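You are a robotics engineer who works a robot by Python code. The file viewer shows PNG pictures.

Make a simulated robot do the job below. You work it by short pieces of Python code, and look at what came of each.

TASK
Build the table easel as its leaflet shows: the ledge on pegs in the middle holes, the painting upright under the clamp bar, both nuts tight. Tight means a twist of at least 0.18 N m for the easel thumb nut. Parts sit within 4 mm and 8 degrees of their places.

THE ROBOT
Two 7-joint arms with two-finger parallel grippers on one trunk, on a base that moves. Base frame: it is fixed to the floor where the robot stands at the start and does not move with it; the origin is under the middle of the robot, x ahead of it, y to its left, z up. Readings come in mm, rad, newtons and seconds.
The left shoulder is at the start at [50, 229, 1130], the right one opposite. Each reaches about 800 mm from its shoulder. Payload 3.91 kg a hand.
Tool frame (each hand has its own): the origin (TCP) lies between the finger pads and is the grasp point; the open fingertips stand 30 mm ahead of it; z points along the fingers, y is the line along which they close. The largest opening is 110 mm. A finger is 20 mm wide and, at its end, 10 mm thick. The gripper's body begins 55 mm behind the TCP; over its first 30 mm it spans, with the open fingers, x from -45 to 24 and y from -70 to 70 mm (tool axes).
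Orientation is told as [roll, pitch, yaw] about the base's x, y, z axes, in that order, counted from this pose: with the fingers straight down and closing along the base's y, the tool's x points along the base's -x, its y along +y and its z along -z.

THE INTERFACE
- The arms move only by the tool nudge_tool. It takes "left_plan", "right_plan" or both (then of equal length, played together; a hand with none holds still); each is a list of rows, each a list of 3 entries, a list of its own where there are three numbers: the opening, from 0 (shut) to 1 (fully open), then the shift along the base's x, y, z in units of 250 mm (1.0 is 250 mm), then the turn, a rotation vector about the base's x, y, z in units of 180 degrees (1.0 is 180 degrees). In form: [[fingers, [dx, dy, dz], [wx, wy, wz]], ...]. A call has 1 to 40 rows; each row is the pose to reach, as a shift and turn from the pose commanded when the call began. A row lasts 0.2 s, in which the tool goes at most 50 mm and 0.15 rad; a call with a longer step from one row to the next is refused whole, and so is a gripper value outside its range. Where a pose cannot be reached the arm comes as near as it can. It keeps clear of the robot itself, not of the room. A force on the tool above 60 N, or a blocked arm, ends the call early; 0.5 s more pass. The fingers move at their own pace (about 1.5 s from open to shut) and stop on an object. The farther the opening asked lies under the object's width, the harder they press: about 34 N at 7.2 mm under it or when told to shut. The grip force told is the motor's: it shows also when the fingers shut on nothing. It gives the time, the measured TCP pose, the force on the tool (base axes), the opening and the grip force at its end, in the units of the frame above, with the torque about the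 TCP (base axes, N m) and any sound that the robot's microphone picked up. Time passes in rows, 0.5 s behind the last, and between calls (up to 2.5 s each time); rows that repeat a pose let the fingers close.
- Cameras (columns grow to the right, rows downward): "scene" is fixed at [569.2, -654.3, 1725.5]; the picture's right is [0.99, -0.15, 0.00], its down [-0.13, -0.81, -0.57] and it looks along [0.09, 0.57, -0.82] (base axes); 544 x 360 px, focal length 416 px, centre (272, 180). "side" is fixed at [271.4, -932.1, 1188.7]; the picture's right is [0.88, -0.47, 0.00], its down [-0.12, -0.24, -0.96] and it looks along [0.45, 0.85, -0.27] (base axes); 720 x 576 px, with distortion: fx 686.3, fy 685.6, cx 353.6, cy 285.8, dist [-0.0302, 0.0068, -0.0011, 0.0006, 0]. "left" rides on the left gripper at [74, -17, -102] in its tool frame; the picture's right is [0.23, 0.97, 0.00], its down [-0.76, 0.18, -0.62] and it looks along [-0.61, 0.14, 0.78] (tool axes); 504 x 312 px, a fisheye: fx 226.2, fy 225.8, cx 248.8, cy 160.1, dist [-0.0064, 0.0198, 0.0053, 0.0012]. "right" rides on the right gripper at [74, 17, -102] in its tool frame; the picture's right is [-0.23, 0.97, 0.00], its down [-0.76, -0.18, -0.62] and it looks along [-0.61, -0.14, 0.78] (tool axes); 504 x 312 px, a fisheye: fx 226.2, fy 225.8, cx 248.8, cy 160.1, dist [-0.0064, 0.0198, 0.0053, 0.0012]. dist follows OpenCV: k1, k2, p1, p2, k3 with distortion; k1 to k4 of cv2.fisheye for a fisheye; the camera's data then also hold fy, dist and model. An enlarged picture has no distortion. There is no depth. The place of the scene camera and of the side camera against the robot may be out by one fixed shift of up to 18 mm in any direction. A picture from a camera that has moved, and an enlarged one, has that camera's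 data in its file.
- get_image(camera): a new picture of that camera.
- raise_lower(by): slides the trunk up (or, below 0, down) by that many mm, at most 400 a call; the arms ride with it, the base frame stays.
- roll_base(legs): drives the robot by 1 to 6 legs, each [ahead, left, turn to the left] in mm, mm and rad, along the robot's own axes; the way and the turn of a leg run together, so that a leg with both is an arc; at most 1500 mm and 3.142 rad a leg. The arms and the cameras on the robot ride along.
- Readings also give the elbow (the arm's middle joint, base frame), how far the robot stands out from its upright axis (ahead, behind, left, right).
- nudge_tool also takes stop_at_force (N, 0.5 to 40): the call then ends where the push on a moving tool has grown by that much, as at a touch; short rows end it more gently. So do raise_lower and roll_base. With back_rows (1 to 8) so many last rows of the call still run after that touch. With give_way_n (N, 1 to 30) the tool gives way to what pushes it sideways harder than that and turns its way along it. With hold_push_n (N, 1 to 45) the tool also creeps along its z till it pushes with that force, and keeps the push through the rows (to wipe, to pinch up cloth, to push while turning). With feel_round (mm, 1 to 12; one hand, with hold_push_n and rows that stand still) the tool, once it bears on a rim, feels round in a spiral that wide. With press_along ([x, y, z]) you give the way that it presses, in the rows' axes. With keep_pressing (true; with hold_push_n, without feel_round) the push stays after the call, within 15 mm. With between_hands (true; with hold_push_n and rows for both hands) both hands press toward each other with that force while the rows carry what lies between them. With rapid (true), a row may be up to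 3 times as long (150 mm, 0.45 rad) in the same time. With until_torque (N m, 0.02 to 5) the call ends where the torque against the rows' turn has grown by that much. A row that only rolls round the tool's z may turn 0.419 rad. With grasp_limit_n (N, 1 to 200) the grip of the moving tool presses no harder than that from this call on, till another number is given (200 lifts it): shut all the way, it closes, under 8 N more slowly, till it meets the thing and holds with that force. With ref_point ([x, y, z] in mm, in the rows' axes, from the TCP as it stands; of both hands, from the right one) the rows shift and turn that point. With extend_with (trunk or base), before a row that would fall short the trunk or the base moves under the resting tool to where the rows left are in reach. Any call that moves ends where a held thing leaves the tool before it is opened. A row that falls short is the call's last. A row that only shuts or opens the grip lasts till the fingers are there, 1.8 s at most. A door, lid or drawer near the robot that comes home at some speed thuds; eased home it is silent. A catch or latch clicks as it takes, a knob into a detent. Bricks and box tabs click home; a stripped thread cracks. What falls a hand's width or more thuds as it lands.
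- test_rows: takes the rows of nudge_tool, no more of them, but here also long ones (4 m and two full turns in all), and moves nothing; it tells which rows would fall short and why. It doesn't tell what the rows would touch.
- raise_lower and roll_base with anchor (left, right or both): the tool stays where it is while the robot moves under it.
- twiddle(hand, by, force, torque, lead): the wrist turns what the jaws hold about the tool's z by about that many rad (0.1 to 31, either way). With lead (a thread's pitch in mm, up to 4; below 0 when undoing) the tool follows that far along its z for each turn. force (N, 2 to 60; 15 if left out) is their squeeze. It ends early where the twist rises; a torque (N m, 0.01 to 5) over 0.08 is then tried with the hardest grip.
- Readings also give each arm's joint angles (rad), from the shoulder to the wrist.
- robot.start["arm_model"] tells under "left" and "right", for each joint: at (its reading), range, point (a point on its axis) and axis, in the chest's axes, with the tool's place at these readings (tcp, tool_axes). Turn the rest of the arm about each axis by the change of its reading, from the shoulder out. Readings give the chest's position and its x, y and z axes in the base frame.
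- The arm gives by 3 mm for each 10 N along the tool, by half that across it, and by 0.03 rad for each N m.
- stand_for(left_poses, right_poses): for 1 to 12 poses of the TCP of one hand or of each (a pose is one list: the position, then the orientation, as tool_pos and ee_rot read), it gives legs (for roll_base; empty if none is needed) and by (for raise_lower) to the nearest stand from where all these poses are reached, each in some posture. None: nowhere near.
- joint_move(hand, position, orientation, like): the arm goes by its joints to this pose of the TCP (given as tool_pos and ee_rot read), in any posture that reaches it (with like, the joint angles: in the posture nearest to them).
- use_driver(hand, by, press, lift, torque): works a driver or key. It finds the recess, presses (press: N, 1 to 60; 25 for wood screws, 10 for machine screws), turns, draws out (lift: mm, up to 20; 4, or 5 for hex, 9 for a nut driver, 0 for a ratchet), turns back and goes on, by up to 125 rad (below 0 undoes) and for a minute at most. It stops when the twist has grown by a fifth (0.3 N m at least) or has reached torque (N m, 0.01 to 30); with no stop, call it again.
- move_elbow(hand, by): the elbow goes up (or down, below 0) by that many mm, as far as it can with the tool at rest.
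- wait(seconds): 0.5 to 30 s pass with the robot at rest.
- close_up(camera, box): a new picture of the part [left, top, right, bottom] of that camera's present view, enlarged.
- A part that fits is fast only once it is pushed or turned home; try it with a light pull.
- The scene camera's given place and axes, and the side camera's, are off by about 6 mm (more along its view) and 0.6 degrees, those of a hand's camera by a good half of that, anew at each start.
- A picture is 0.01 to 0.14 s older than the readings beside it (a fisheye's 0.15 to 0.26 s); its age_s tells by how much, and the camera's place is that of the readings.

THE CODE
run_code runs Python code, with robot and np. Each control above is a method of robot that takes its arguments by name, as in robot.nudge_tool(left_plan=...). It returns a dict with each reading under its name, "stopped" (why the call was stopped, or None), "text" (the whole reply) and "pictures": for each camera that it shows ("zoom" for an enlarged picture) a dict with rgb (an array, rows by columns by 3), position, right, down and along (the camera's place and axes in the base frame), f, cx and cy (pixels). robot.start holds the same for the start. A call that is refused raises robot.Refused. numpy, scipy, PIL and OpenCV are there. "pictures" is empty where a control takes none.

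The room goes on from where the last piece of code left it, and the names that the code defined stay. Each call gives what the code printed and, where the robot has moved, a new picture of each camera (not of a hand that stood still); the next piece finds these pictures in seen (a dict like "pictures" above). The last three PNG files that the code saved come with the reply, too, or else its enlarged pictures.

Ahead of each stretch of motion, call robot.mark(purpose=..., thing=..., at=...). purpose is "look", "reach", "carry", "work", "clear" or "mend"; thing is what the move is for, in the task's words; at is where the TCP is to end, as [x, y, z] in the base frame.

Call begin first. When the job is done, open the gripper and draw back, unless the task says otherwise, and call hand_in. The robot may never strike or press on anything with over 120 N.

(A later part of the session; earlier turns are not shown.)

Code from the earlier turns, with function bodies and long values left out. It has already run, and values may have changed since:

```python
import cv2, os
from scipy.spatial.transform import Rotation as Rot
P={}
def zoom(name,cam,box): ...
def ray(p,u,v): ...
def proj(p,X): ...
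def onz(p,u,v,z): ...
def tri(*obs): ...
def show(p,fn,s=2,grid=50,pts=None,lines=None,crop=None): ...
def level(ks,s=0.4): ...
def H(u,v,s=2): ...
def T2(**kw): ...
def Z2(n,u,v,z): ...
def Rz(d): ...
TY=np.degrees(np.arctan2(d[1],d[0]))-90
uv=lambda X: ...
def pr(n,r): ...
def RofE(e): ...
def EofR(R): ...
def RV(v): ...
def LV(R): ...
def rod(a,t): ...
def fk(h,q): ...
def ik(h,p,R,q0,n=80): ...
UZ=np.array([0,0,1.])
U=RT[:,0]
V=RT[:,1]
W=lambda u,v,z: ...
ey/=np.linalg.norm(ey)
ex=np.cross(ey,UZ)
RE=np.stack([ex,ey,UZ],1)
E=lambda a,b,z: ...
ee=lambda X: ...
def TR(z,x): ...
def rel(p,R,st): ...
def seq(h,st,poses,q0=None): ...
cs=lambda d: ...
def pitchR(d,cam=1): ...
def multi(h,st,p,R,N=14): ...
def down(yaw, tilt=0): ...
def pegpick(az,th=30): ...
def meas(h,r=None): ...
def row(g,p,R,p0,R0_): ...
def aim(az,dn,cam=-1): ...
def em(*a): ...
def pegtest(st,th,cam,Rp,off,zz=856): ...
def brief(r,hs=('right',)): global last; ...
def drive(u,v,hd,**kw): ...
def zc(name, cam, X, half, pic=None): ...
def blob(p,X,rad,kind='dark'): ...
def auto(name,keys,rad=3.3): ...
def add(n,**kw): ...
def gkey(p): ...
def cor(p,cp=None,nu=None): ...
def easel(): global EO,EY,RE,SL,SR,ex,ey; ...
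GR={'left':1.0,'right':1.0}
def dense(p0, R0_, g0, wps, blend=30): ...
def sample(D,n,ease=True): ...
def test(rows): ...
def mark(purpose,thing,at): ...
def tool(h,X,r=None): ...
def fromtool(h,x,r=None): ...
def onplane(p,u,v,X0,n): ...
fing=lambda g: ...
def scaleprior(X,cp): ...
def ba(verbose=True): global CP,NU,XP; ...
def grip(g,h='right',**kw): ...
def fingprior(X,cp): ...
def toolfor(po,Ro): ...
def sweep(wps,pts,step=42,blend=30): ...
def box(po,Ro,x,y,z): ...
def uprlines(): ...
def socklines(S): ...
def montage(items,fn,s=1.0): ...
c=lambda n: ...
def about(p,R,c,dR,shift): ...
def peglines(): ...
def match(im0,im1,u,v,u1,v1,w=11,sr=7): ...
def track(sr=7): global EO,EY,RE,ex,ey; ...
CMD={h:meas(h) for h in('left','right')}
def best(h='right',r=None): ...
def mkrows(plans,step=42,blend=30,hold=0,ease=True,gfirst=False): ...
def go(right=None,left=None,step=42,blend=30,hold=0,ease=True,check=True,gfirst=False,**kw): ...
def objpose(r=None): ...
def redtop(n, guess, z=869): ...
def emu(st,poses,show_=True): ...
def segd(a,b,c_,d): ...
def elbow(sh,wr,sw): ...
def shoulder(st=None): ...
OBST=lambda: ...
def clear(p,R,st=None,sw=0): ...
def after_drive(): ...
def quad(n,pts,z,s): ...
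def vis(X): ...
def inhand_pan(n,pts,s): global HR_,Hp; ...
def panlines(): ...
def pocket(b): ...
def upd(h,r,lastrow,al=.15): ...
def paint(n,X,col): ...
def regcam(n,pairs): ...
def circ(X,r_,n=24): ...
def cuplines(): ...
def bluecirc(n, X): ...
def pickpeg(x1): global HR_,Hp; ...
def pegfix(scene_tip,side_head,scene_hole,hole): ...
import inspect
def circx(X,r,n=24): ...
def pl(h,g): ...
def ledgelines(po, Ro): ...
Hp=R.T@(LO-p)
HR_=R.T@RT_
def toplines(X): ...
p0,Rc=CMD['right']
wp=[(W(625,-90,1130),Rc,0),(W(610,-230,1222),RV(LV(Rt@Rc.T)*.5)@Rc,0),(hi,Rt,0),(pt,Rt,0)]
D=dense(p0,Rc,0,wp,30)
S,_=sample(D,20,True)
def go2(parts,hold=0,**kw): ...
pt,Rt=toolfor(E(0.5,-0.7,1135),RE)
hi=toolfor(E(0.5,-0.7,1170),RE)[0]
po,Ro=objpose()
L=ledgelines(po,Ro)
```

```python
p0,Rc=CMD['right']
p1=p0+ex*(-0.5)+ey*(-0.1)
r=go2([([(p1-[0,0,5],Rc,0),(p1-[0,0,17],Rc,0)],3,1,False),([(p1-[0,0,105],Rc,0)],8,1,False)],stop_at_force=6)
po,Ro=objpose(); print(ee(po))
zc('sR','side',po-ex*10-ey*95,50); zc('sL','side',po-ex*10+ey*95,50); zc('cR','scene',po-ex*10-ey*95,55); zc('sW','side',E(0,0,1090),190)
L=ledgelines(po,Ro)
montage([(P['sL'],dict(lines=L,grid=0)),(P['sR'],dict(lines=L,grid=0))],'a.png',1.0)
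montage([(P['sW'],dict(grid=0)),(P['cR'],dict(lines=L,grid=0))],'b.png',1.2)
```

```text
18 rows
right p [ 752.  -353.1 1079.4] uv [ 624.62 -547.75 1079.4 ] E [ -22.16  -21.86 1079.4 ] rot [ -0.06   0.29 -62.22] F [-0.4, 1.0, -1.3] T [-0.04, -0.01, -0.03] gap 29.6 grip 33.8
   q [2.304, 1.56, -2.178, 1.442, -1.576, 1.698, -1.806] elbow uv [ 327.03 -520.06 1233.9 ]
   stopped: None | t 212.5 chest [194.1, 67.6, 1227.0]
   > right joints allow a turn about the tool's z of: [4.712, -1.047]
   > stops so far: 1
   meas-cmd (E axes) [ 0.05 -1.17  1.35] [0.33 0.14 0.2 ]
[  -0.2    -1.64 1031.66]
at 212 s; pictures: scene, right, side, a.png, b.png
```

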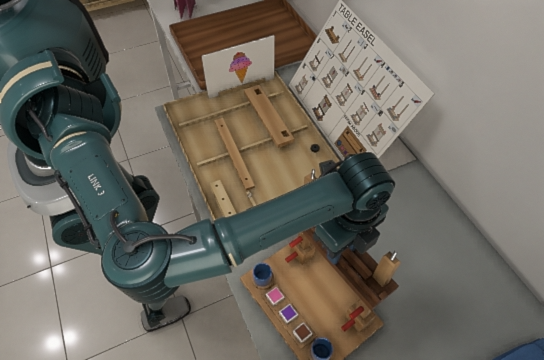

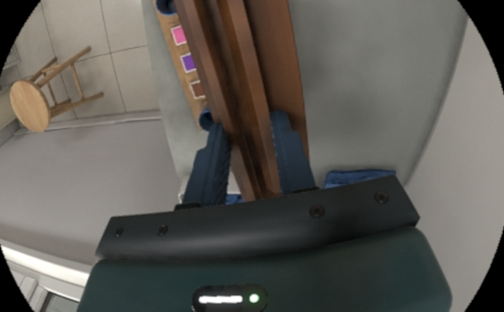

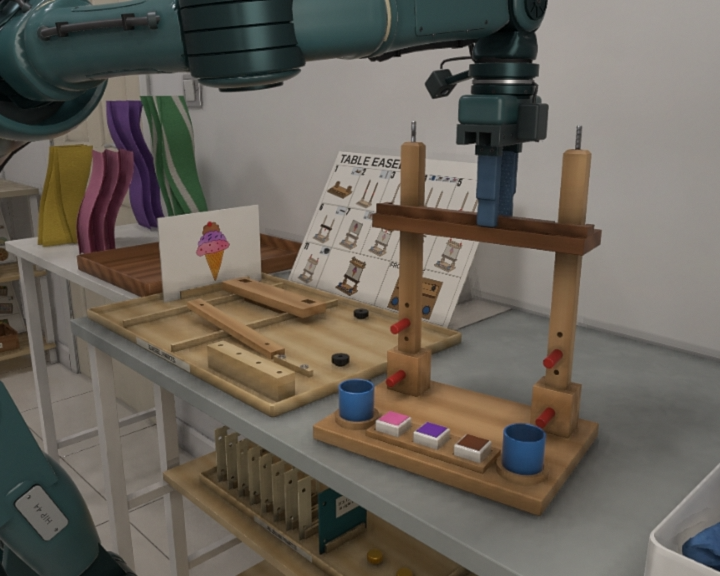

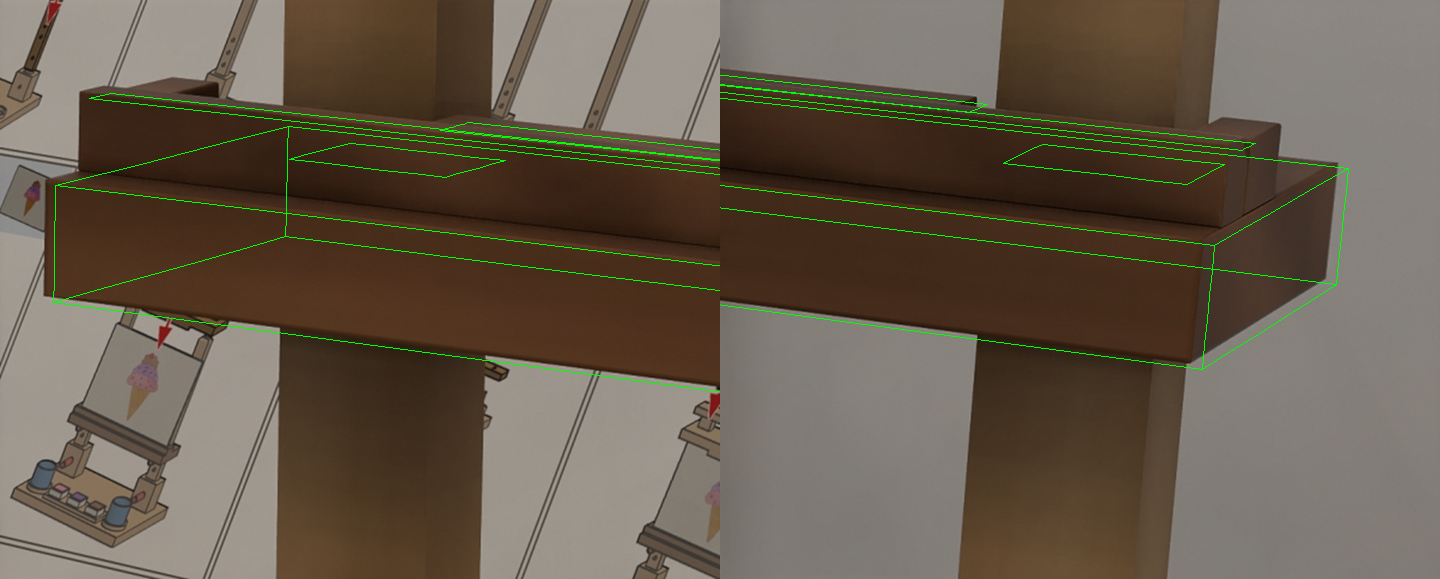

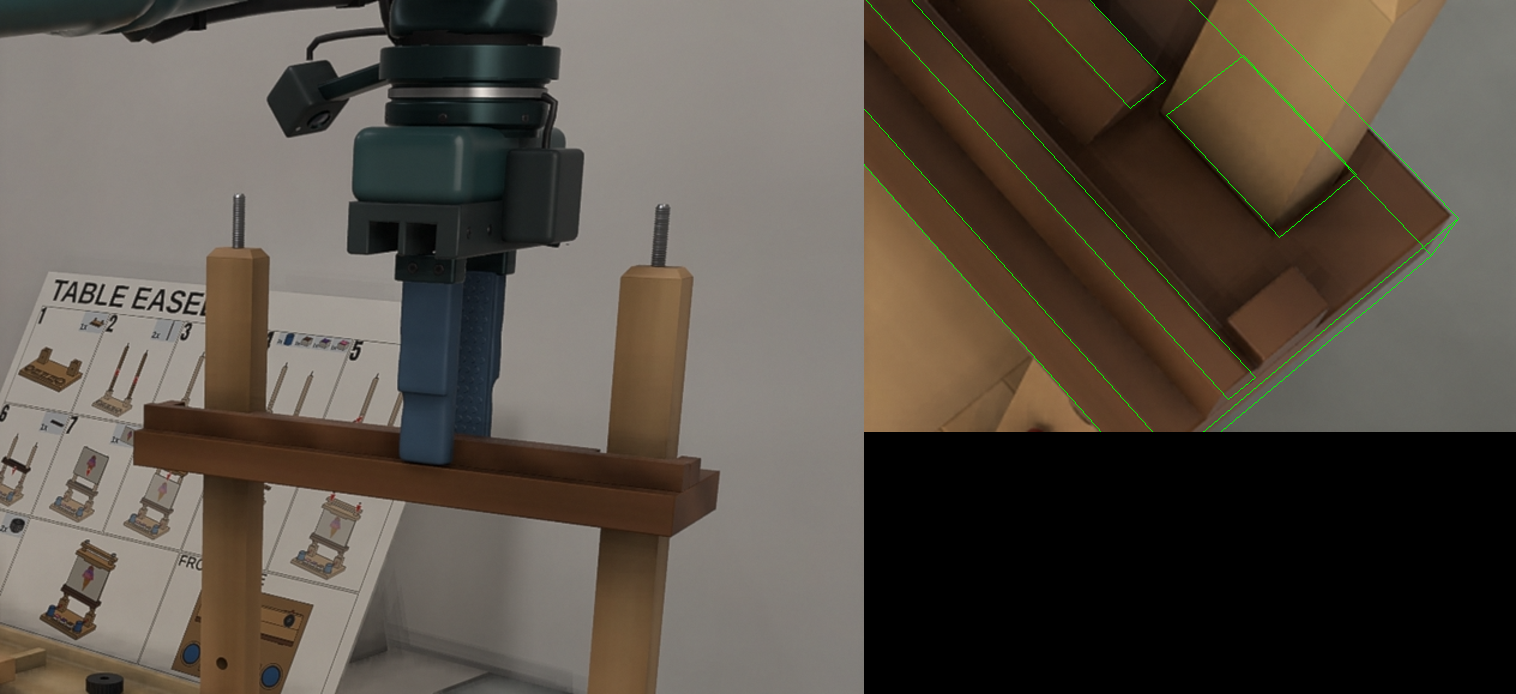

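```python
for a in (-20,-6,8): print(ee(onplane(c('sW'),*H(267,100,1.2),E(a,0,0),ex)))
```

```text
[ -20.     71.95 1193.24]
[  -6.     79.63 1193.45]
[   8.     87.32 1193.66]
at 212 s; pictures: none, as the robot has not moved
```

```python
p0,Rc=CMD['right']
r=go2([([(p0-[0,0,109],Rc,0)],8,1,False),([(p0-[0,0,117],Rc,0)],1.4,1,False)],stop_at_force=4)
po,Ro=objpose(); print(ee(po))
zc('sR','side',po-ex*10-ey*95,50); zc('sL','side',po-ex*10+ey*95,50); zc('sW','side',E(0,0,1020),210)
L=ledgelines(po,Ro)
montage([(P['sL'],dict(lines=L,grid=0)),(P['sR'],dict(lines=L,grid=0))],'a.png',1.0)
show(c('sW'),'b.png',1.2,grid=0)
```

```text
20 rows
right p [ 751.2 -351.1  964.1] uv [ 624.41 -545.61  964.1 ] E [-21.94 -19.72 964.1 ] rot [  0.23   0.   -62.22] F [0.2, 0.1, 1.3] T [0.03, 0.0, -0.05] gap 29.6 grip 33.8
   q [2.042, 1.536, -2.297, 1.428, -1.517, 1.318, -1.806] elbow uv [ 335.1  -516.98 1227.9 ]
   stopped: stopped in row 20 (right hand): the force on the tool changed by as much as was asked; the commanded pose now lies on the row's line, as far along as the tool got | t 218.8 chest [193.9, 67.7, 1227.0]
   > right joints allow a turn about the tool's z of: [4.712, -1.047]
   > stops so far: 1
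   > stopped in row 20 (right hand): the force on the tool changed by as much as was asked; the commanded pose now lies on the row's line, as far along as the tool got
   meas-cmd (E axes) [0.44 0.49 2.78] [ 0.01 -0.12  0.16]
[  0.4   -0.39 916.29]
at 219 s; pictures: scene, right, side, a.png, b.png
```

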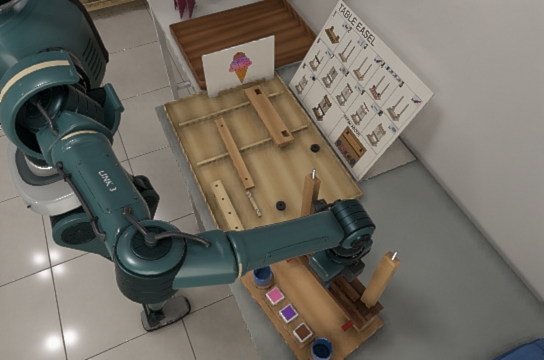

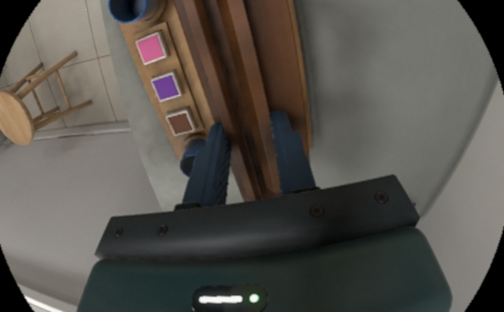

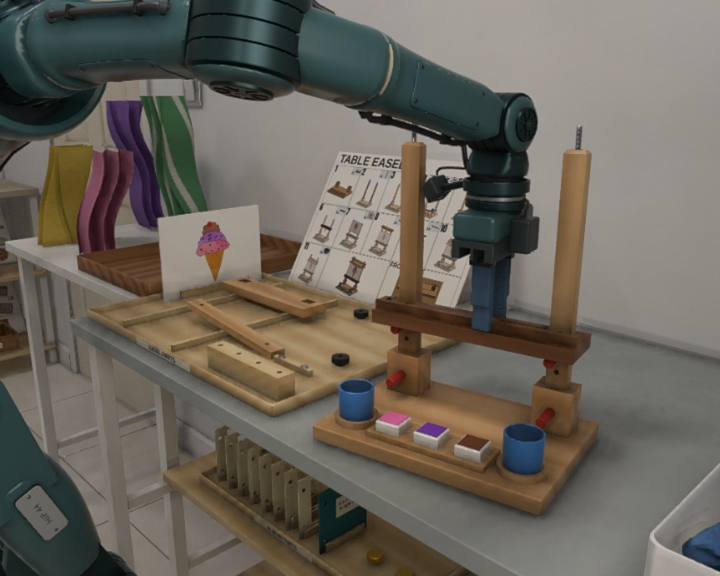

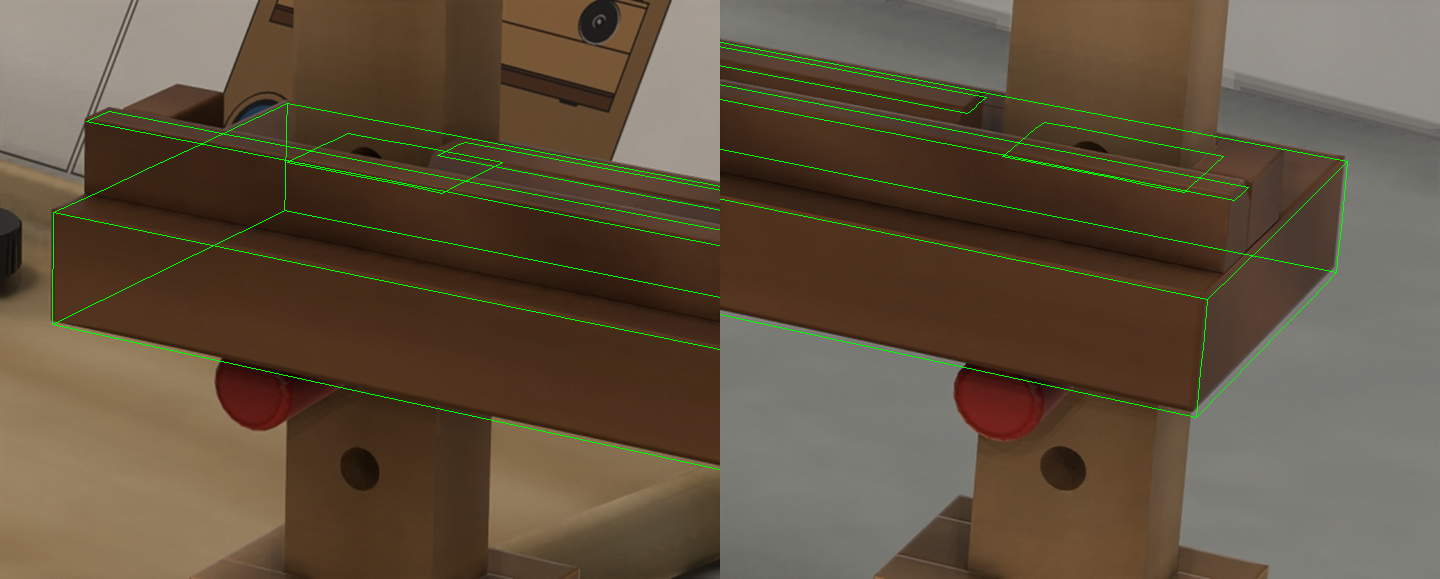

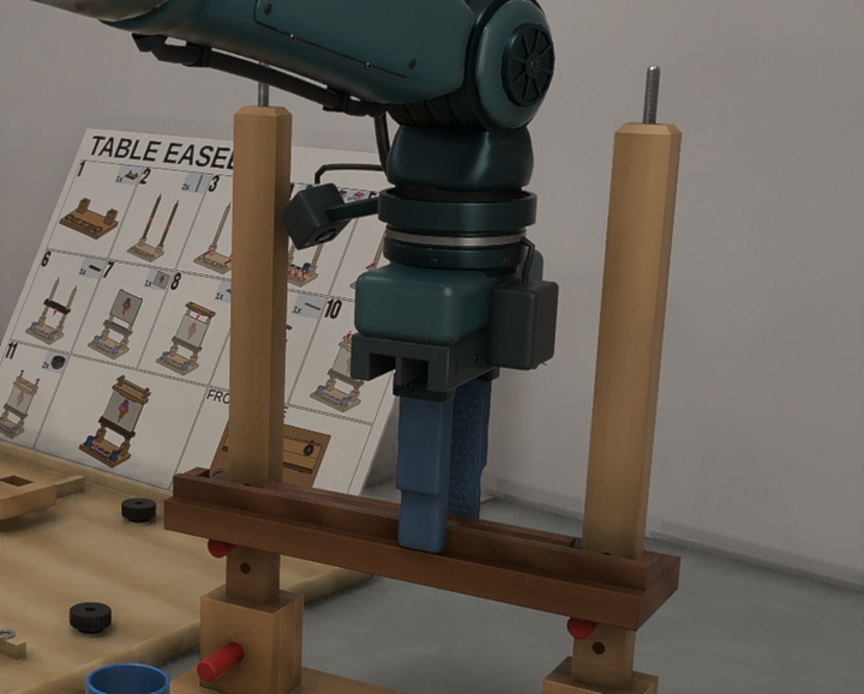

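```python
zc('pc','scene',W(720,170,890),170); zc('ps','side',W(720,170,890),135)
show(c('pc'),'a.png',2); show(c('ps'),'b.png',1.5)
z=zoom('lf','scene',[300,30,420,170]); show(z,'c.png',2,grid=0)
```

```text
at 219 s; pictures: a.png, b.png, c.png
```

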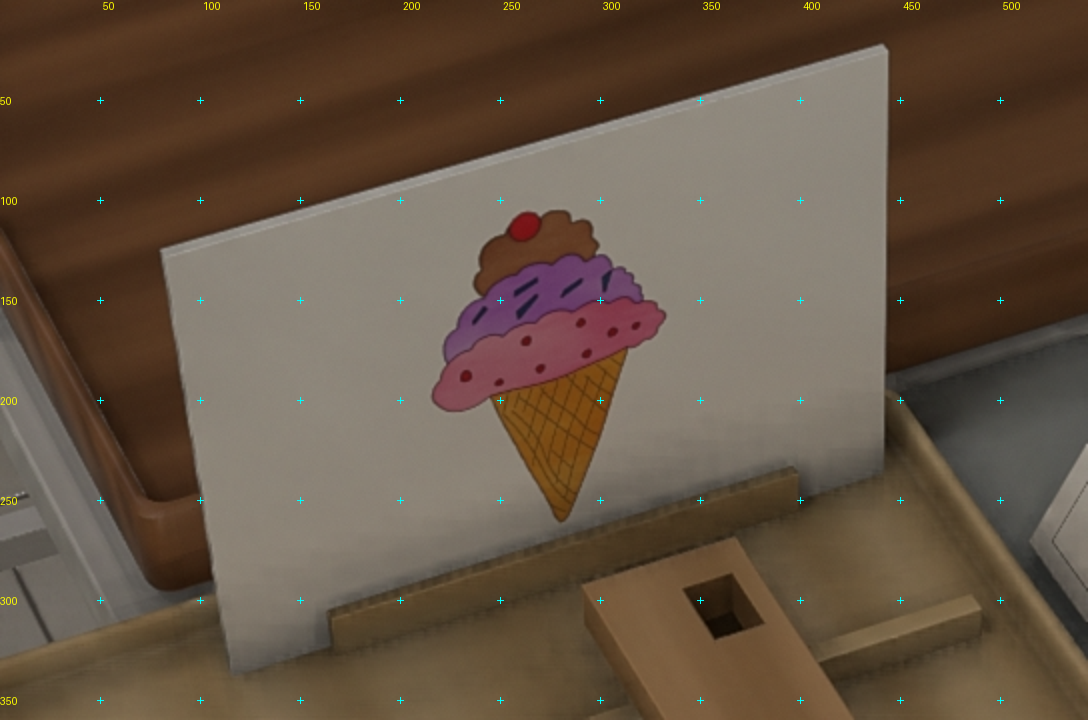

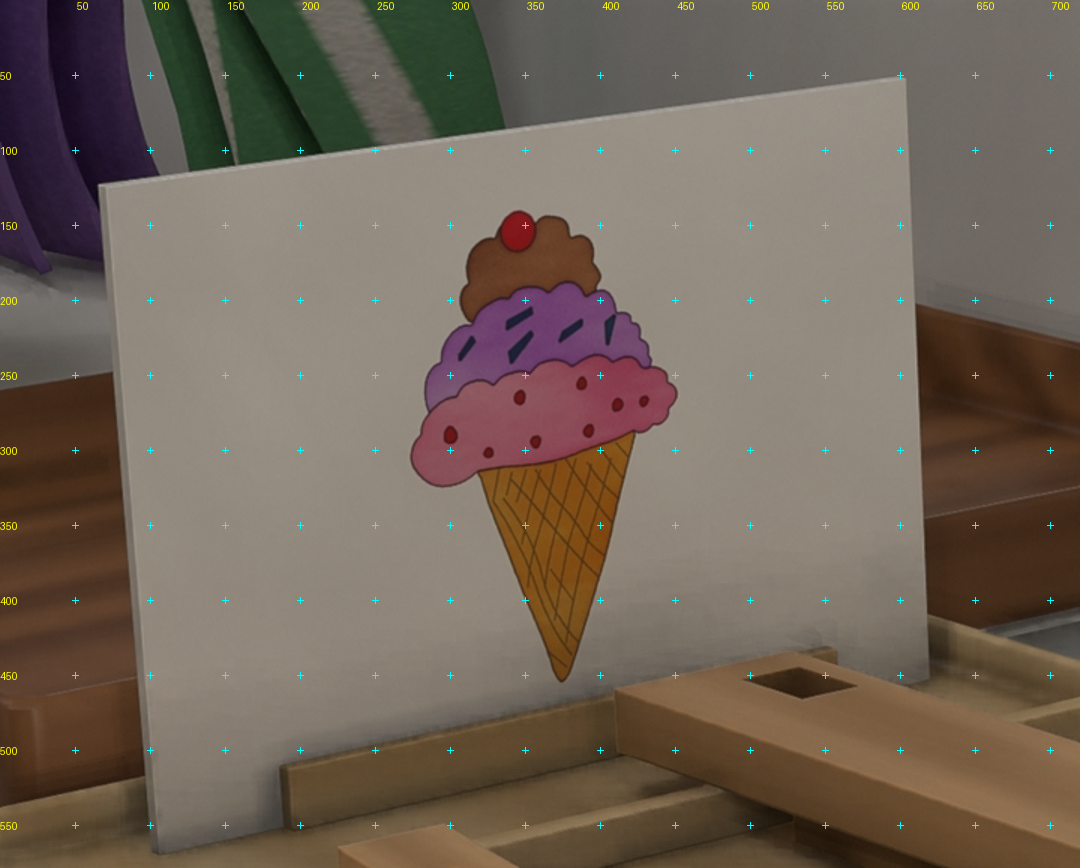

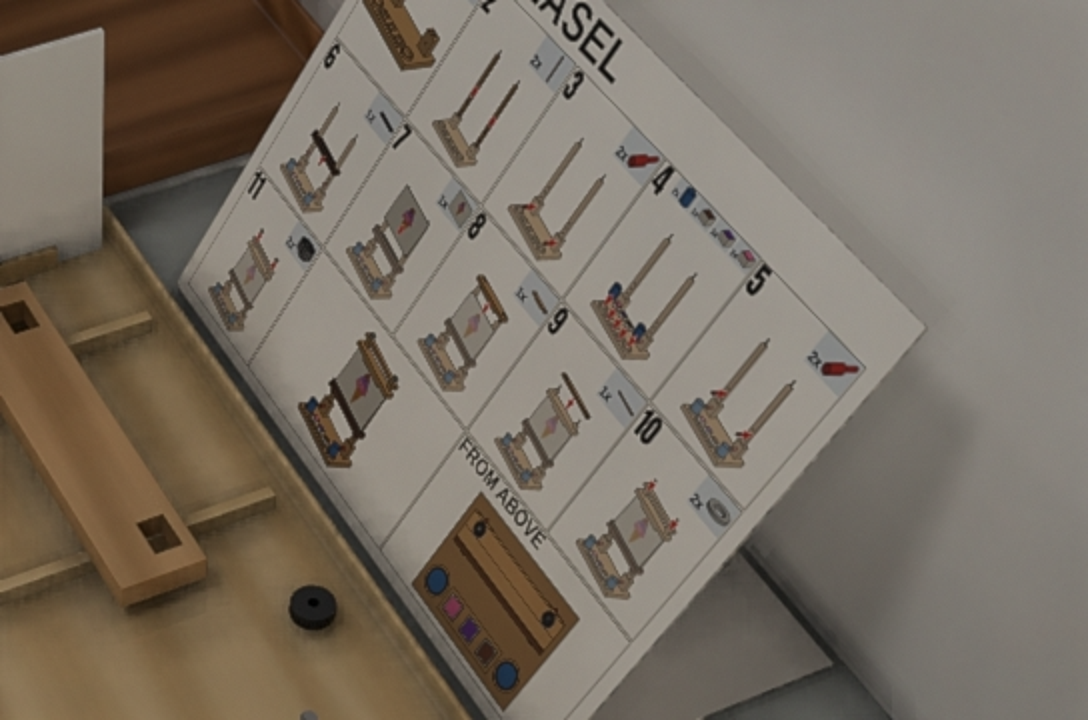

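```python
C_={'TL':((163,258),(106,187)),'TR':((888,51),(906,79)),'BL':((232,674),(159,854)),'BR':((884,473),(930,679)),
'd1':((466,376),(450.5,435)),'d2':((526,341),(519.5,397)),'d3':((580.5,322.5),(581.5,383)),'d4':((636,325.5),(644,401)),'tip':((562,521),(562,682)),'cherry':((524.5,227),(518,231.5)),
'slotL':((332,618),(288,768)),'slotR':((797,472),(837,651))}
PA={}
for k,(a,b) in C_.items():
    X,e=tri((c('pc'),*H(*a,2)),(c('ps'),*H(*b,1.5))); PA[k]=X; print(k,uv(X),e)
print('back top',uv(onz(c('pc'),*H(160,250,2),PA['TL'][2])),uv(onz(c('pc'),*H(884,43.5,2),PA['TR'][2])))
zc('pz','scene',PA['TL'],25); zc('pz2','side',PA['TL'],20); montage([(P['pz'],dict()),(P['pz2'],dict())],'a.png',1)
zc('lf2','side',W(905,-110,880),70); show(c('lf2'),'b.png',1.5,grid=0)
```

```text
TL [607.67 167.59 965.58] [0.1, 0.1]
TR [832.64 167.82 965.8 ] [0.1, 0.1]
BL [608.67 169.09 805.94] [0.1, 0.1]
BR [832.61 167.16 806.91] [0.1, 0.1]
d1 [693.47 167.73 894.27] [0.1, 0.1]
d2 [713.22 167.54 900.73] [0.1, 0.1]
d3 [730.99 167.5  901.6 ] [0.1, 0.1]
d4 [748.86 167.6  894.35] [0.1, 0.1]
tip [721.05 168.37 826.97] [0.0, 0.0]
cherry [715.4  167.42 941.42] [0.1, 0.1]
slotL [641.1  163.23 821.73] [0.2, 0.2]
slotR [800.64 163.98 821.19] [0.3, 0.3]
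back top [608.04 171.3  965.58] [833.18 171.43 965.8 ]
at 219 s; pictures: a.png, b.png
```

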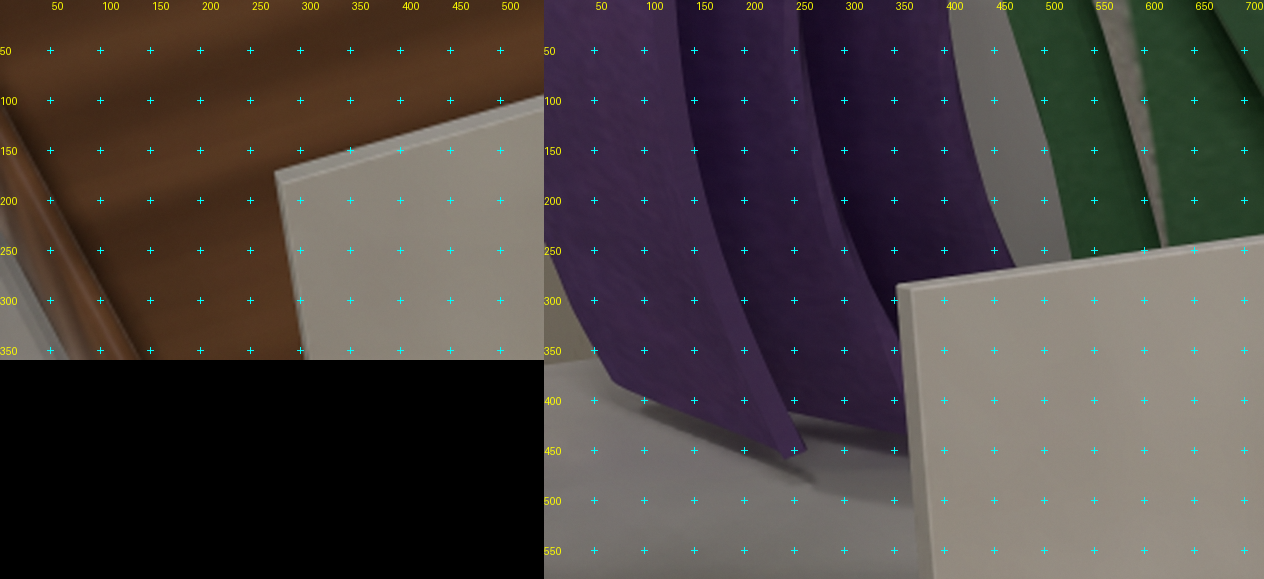

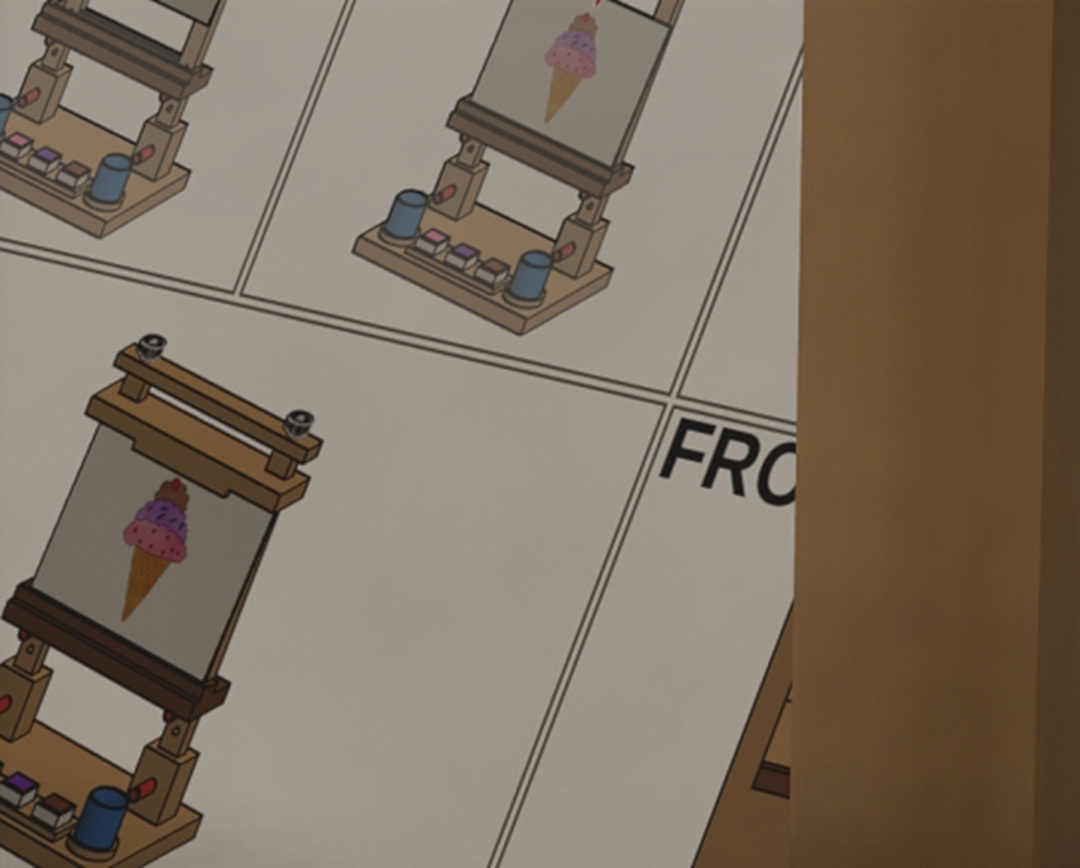

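```python
p0,Rc=CMD['right']
Rpt=down(TY); pg=W(720.2,169.4,975)
def Rmix(Ra,Rb,s): return RV(LV(Rb@Ra.T)*s)@Ra
wp=[(p0+[0,0,28],Rc,0.36),(p0-ex*55+[0,0,150],Rc,0.36),(W(560,-330,1110),Rmix(Rc,Rpt,.25),0.3),(pg+[-20,-60,75],Rpt,0.2),(pg+[0,0,40],Rpt,0.2)]
D=dense(p0,Rc,0,wp,30); S,_=sample(D,22,True)
for x in S:
    R=Rot.from_quat(x[3:7]).as_matrix(); print(ee(x[:3]),uv(x[:3]),clear(x[:3],R),ee(x[:3]+R@[97,23,-110]))
```

```text
[-24.62 -20.21 988.07] [ 621.89 -546.63  988.07] (30, 484) [  -2.15   76.84 1098.14]
[ -39.69  -20.21 1029.73] [ 607.12 -549.66 1029.73] (55, 473) [ -17.22   76.84 1139.8 ]
[ -57.93  -20.21 1070.19] [ 589.26 -553.33 1070.19] (90, 464) [ -35.46   76.84 1180.26]
[ -73.63  -10.22 1108.4 ] [ 571.86 -546.71 1108.4 ] (130, 452) [ -52.64   87.16 1218.46]
[ -69.13   32.86 1112.96] [ 567.61 -503.6  1112.96] (123, 419) [ -54.54  131.42 1223.01]
[ -62.11   76.68 1112.2 ] [ 565.67 -459.26 1112.2 ] (109, 388) [ -54.1   176.   1222.25]
[ -55.09  120.5  1111.45] [ 563.72 -414.93 1111.45] (107, 360) [ -53.7   220.15 1221.48]
[ -48.07  164.32 1110.69] [ 561.78 -370.59 1110.69] (116, 335) [ -53.3   263.85 1220.71]
[ -38.07  207.44 1108.82] [ 562.9  -326.34 1108.82] (131, 317) [ -50.63  306.33 1218.83]
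[ -19.61  247.43 1103.76] [ 572.94 -283.46 1103.76] (135, 313) [ -41.34  344.72 1213.75]
[   0.47  286.6  1098.07] [ 584.73 -241.04 1098.07] (131, 316) [ -30.57  381.35 1208.06]
[  20.56  325.77 1092.38] [ 596.52 -198.63 1092.38] (119, 326) [ -19.51  417.08 1202.36]
[  40.64  364.94 1086.69] [ 608.31 -156.22 1086.69] (89, 341) [  -8.08  451.95 1196.66]
[  60.72  404.11 1081.  ] [ 620.1  -113.81 1081.  ] (67, 361) [   3.82  486.   1190.97]
[  80.81  443.29 1075.31] [ 631.89  -71.4  1075.31] (63, 385) [  16.24  519.28 1185.28]
[ 100.89  482.46 1069.62] [ 643.68  -28.99 1069.62] (78, 412) [  29.28  551.85 1179.6 ]
[ 120.97  521.63 1063.93] [ 655.47   13.42 1063.93] (106, 443) [  42.99  583.77 1173.91]
[ 141.06  560.8  1058.24] [ 667.26   55.84 1058.24] (142, 475) [  57.43  615.1  1168.23]
[ 161.37  599.79 1052.18] [ 679.31   98.11 1052.18] (183, 510) [  72.98  645.9  1162.18]
[ 186.39  633.05 1037.49] [ 697.13  135.73 1037.49] (227, 547) [  96.02  675.15 1147.49]
[ 205.96  651.97 1022.52] [ 712.5   158.2  1022.52] (261, 573) [ 115.58  694.02 1132.52]
[ 215.76  661.39 1015.  ] [ 720.2  169.4 1015. ] (283, 586) [ 125.38  703.44 1125.  ]
at 219 s; pictures: none, as the robot has not moved
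```

```python
mark('clear','ledge',p0-ex*55+[0,0,150])
grip(0.36)
mark('reach','painting',pg)
wp=[(p0+[0,0,32],Rc,0.36),(p0-ex*55+[0,0,160],Rc,0.36),(W(560,-330,1145),Rmix(Rc,Rpt,.25),0.3),(W(640,-50,1120),Rmix(Rc,Rpt,.75),0.2),(pg+[0,0,70]-V*12,Rpt,0.2),(pg+[0,0,32],Rpt,0.2)]
r=go(right=wp,hold=2)
zc('s15','side',pg-[0,0,10],50); zc('c15','scene',pg-[0,0,10],80); zc('r15','right',pg-[0,0,10],70)
def paintlines(po,Ro): return box(po,Ro,(-1.6,1.6),(-112.5,112.5),(0,160))
RP0=np.stack([V,-U,UZ],1); PO_=W(720.2,169.3,805.8)
L=paintlines(PO_,RP0)+fing(22)
show(c('s15'),'a.png',1.2,lines=L,grid=0); show(c('c15'),'b.png',1.5,lines=L,grid=0); show(c('r15'),'c.png',1.5,lines=L,grid=0)
```

```text
right p [ 750.2 -353.3  963.7] uv [ 622.84 -547.44  963.7 ] E [-23.85 -21.2  963.7 ] rot [  0.23   0.   -62.22] F [-0.1, -0.2, -0.1] T [0.02, 0.0, -0.01] gap 39.5 grip 0.0
   q [2.042, 1.541, -2.295, 1.431, -1.52, 1.319, -1.806] elbow uv [ 334.28 -515.49 1227.4 ]
   stopped: None | t 219.3 chest [194.0, 67.7, 1227.0]
   > right joints allow a turn about the tool's z of: [4.712, -1.047]
   > stops so far: 1
26 rows
right p [ 644.5  360.1 1005.2] uv [ 719.07  167.29 1005.2 ] E [ 214.24  659.55 1005.2 ] rot [ 0.    0.11 15.76] F [0.2, 0.2, -0.1] T [-0.02, 0.0, -0.01] gap 23.2 grip 0.1
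   q [1.62, -0.271, -1.834, 0.735, -1.33, 1.424, -2.065] elbow uv [ 559.49  -85.26 1237.  ]
   stopped: None | t 224.6 chest [195.4, 68.7, 1227.1]
   > right joints allow a turn about the tool's z of: [5.236, -0.873]
   > stops so far: 1
   meas-cmd (E axes) [-1.34 -1.88 -1.05] [ 0.01  0.13 -0.3 ]
at 225 s; pictures: scene, right, side, a.png, b.png, c.png
```

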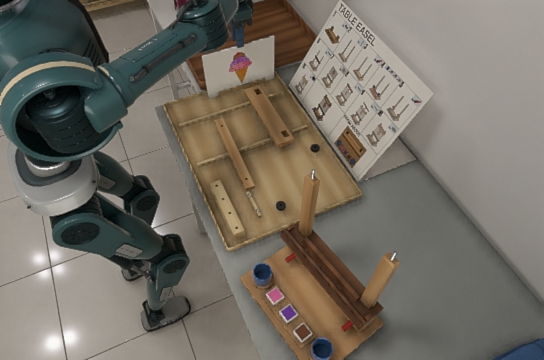

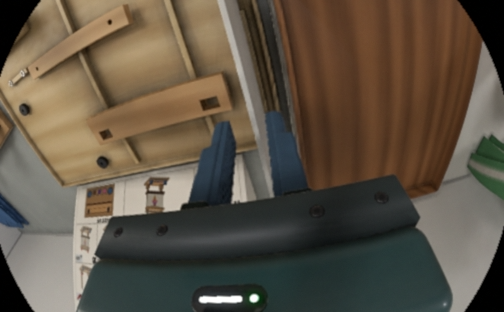

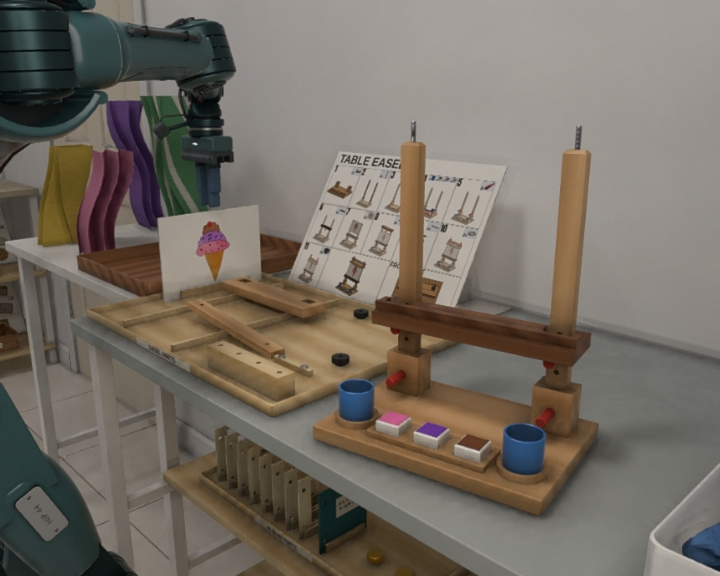

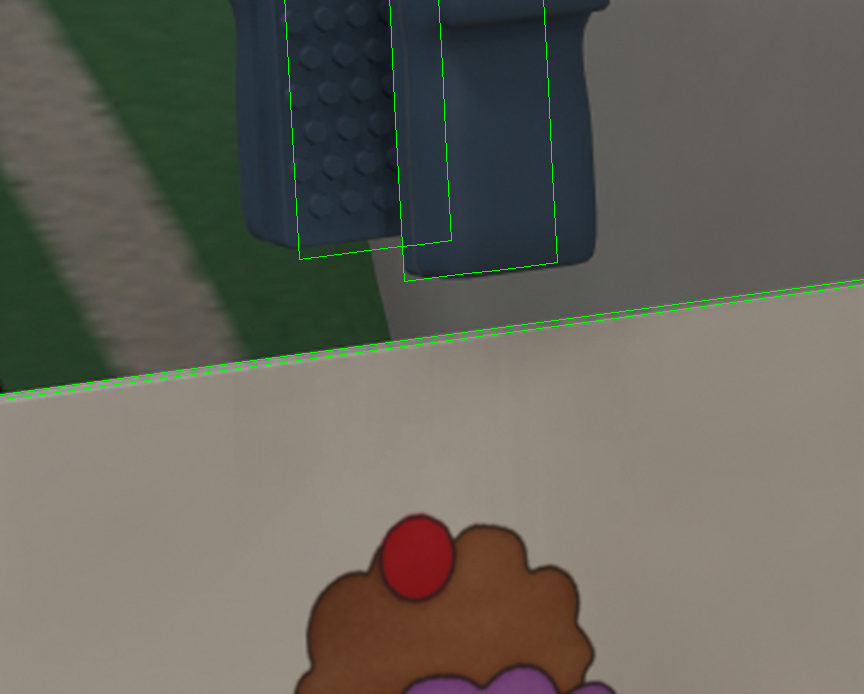

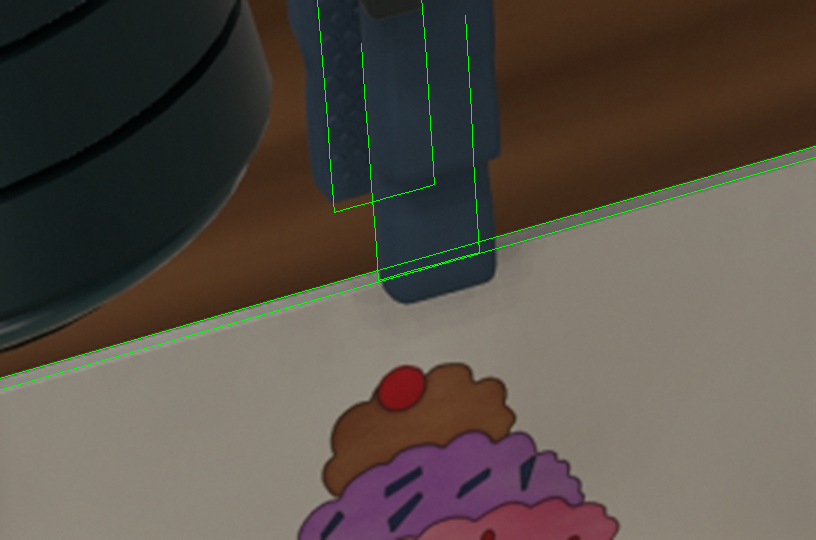

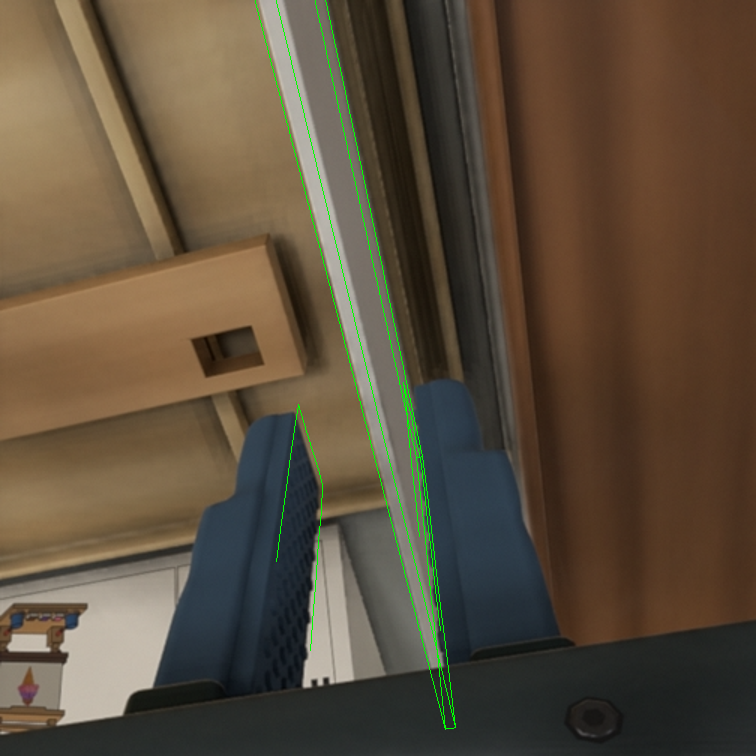

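```python
p0,Rc=CMD['right']
pg=W(720.5,170.2,975.5)
r=go(right=[(pg,Rpt,0.2)],step=12,hold=1)
zc('r15','right',pg-[0,0,10],50)
L=paintlines(PO_,RP0)+fing(22)
show(c('r15'),'c.png',1.5,lines=L,grid=0); print(uv(best()[0]))
```

```text
6 rows
right p [643.7 363.7 975.1] uv [719.3  170.98 975.1 ] E [215.2  663.11 975.1 ] rot [ 0.11  0.06 15.76] F [0.5, 0.7, 0.0] T [0.02, -0.04, 0.02] gap 23.2 grip 0.2
   q [1.559, -0.297, -1.859, 0.681, -1.354, 1.382, -2.087] elbow uv [ 554.87  -78.2  1216.6 ]
   stopped: None | t 226.0 chest [195.4, 68.6, 1227.1]
   > right joints allow a turn about the tool's z of: [5.061, -0.873]
   > stops so far: 1
   meas-cmd (E axes) [-0.07  0.07  0.31] [ 0.11 -0.02 -0.32]
[720.42 170.26 975.81]
at 226 s; pictures: scene, right, side, c.png
```

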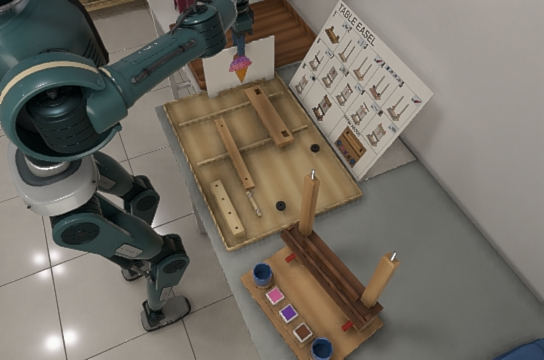

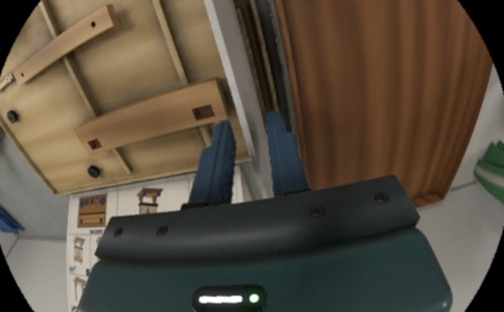

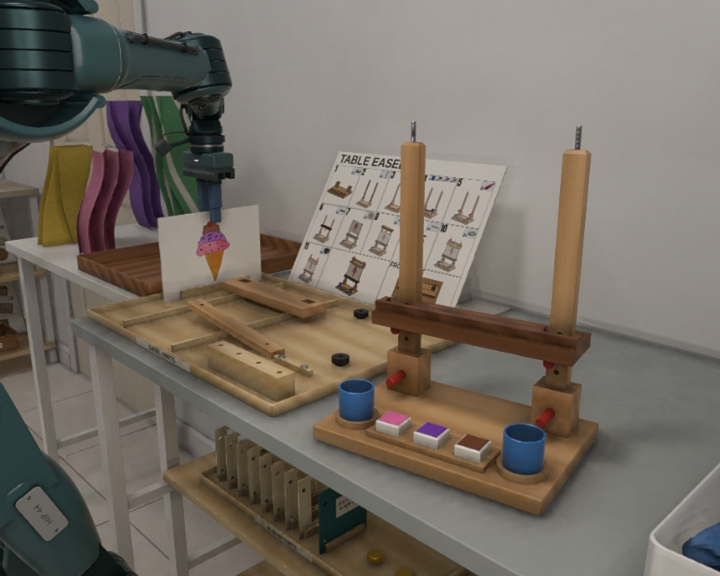

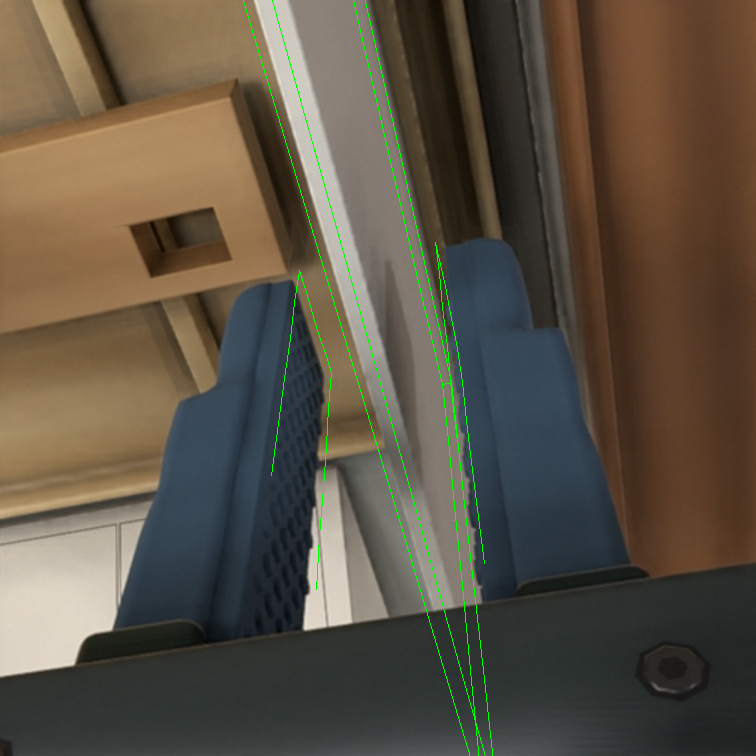

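```python
grip(0)
p,R=best(); Hp=R.T@(PO_-p); Hp[1]=0; HR_=R.T@RP0; 
HR_=np.round(HR_)  # the pads square the panel
HR_=RV([0,LV((R.T@RP0)@HR_.T)[1],0])@HR_
print(Hp,HR_)
def lean(a): return RV(ey*np.radians(a))@RE
p0,Rc=CMD['right']
pt,Rt=toolfor(E(-25,-0.7,948),lean(2.5)); pa,Ra=toolfor(E(-70,15,968),lean(0)); pb_=toolfor(E(-25,-0.7,962),lean(2.5))[0]
wp=[(p0+[0,0,55],Rc,0),(W(610,-40,1110),Rmix(Rc,Ra,.5),0),(W(530,-300,1140),Ra,0),(pa,Ra,0),(pb_,Rt,0),(pt,Rt,0)]
D=dense(p0,Rc,0,wp,40); S,_=sample(D,24,True)
for x in S:
    R=Rot.from_quat(x[3:7]).as_matrix(); po=x[:3]+R@Hp; Ro=R@HR_
    dm=min(segd(po+Ro@[0,-112.5,z],po+Ro@[0,112.5,z],a,b) for a,b,_ in OBST() for z in (0,160))
    print(uv(po),ee(po+Ro@[0,-112.5,0]),round(dm),clear(x[:3],R))
```

```text
right p [643.7 363.7 975. ] uv [719.3  170.98 975.  ] E [215.2  663.11 975.  ] rot [ 0.11  0.06 15.76] F [0.9, -0.1, 0.2] T [0.0, -0.01, 0.01] gap 3.4 grip 33.6
   q [1.559, -0.298, -1.859, 0.681, -1.354, 1.382, -2.087] elbow uv [ 554.87  -78.2  1216.6 ]
   stopped: None | t 226.8 chest [195.4, 68.7, 1227.1]
   > right joints allow a turn about the tool's z of: [5.061, -0.873]
   > stops so far: 1
[  0.01   0.   169.95] [[ 0.  1.  0.]
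 [ 1.  0.  0.]
 [ 0.  0. -1.]]
[720.47 170.26 826.18] [326.39 639.45 826.19] 599 (282, 587)
[713.64 157.25 859.3 ] [316.01 623.44 859.32] 589 (259, 571)
[698.39 128.23 876.48] [292.17 587.92 876.49] 562 (219, 541)
[681.88  96.82 888.35] [265.3  549.85 888.36] 525 (183, 509)
[665.37  65.4  900.23] [237.36 512.29 900.23] 480 (152, 478)
[648.86  33.99 912.1 ] [208.42 475.33 912.1 ] 434 (125, 448)
[632.35   2.58 923.97] [178.55 439.07 923.98] 388 (103, 419)
[616.49 -29.48 934.9 ] [148.38 402.91 934.9 ] 342 (87, 391)
[603.04 -63.56 942.41] [119.72 365.37 942.41] 296 (78, 366)
[591.83 -98.98 946.86] [ 92.75 327.18 946.86] 250 (79, 344)
[ 580.9  -134.53  950.96] [ 65.56 289.68 950.96] 205 (94, 324)
[ 569.96 -170.08  955.06] [ 37.96 253.08 955.06] 163 (121, 308)
[ 559.02 -205.63  959.17] [ 10.04 217.4  959.16] 123 (153, 296)
[ 548.08 -241.19  963.27] [-18.13 182.68 963.27] 90 (167, 289)
[ 537.91 -276.97  967.18] [-45.31 148.57 967.18] 70 (175, 287)
[ 534.63 -314.09  969.4 ] [-62.06 112.64 969.4 ] 65 (171, 295)
[ 539.33 -351.16  969.58] [-66.16  75.37 969.58] 66 (156, 314)
[ 546.04 -387.97  969.23] [-66.99  37.96 969.23] 67 (143, 337)
[ 552.75 -424.79  968.89] [-67.82   0.55 968.89] 68 (135, 363)
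[ 559.47 -461.6   968.55] [-68.65 -36.86 968.55] 69 (136, 390)
[ 568.02 -497.88  967.96] [-67.57 -74.12 967.96] 67 (142, 421)
[ 592.05 -522.52  964.42] [ -48.99 -103.1   964.42] 46 (142, 457)
[ 613.83 -527.09  958.89] [ -28.58 -111.95  958.89] 22 (135, 479)
[ 617.59 -527.59  948.  ] [ -25.  -113.2  948. ] 18 (125, 480)
at 227 s; pictures: scene, right, side
```

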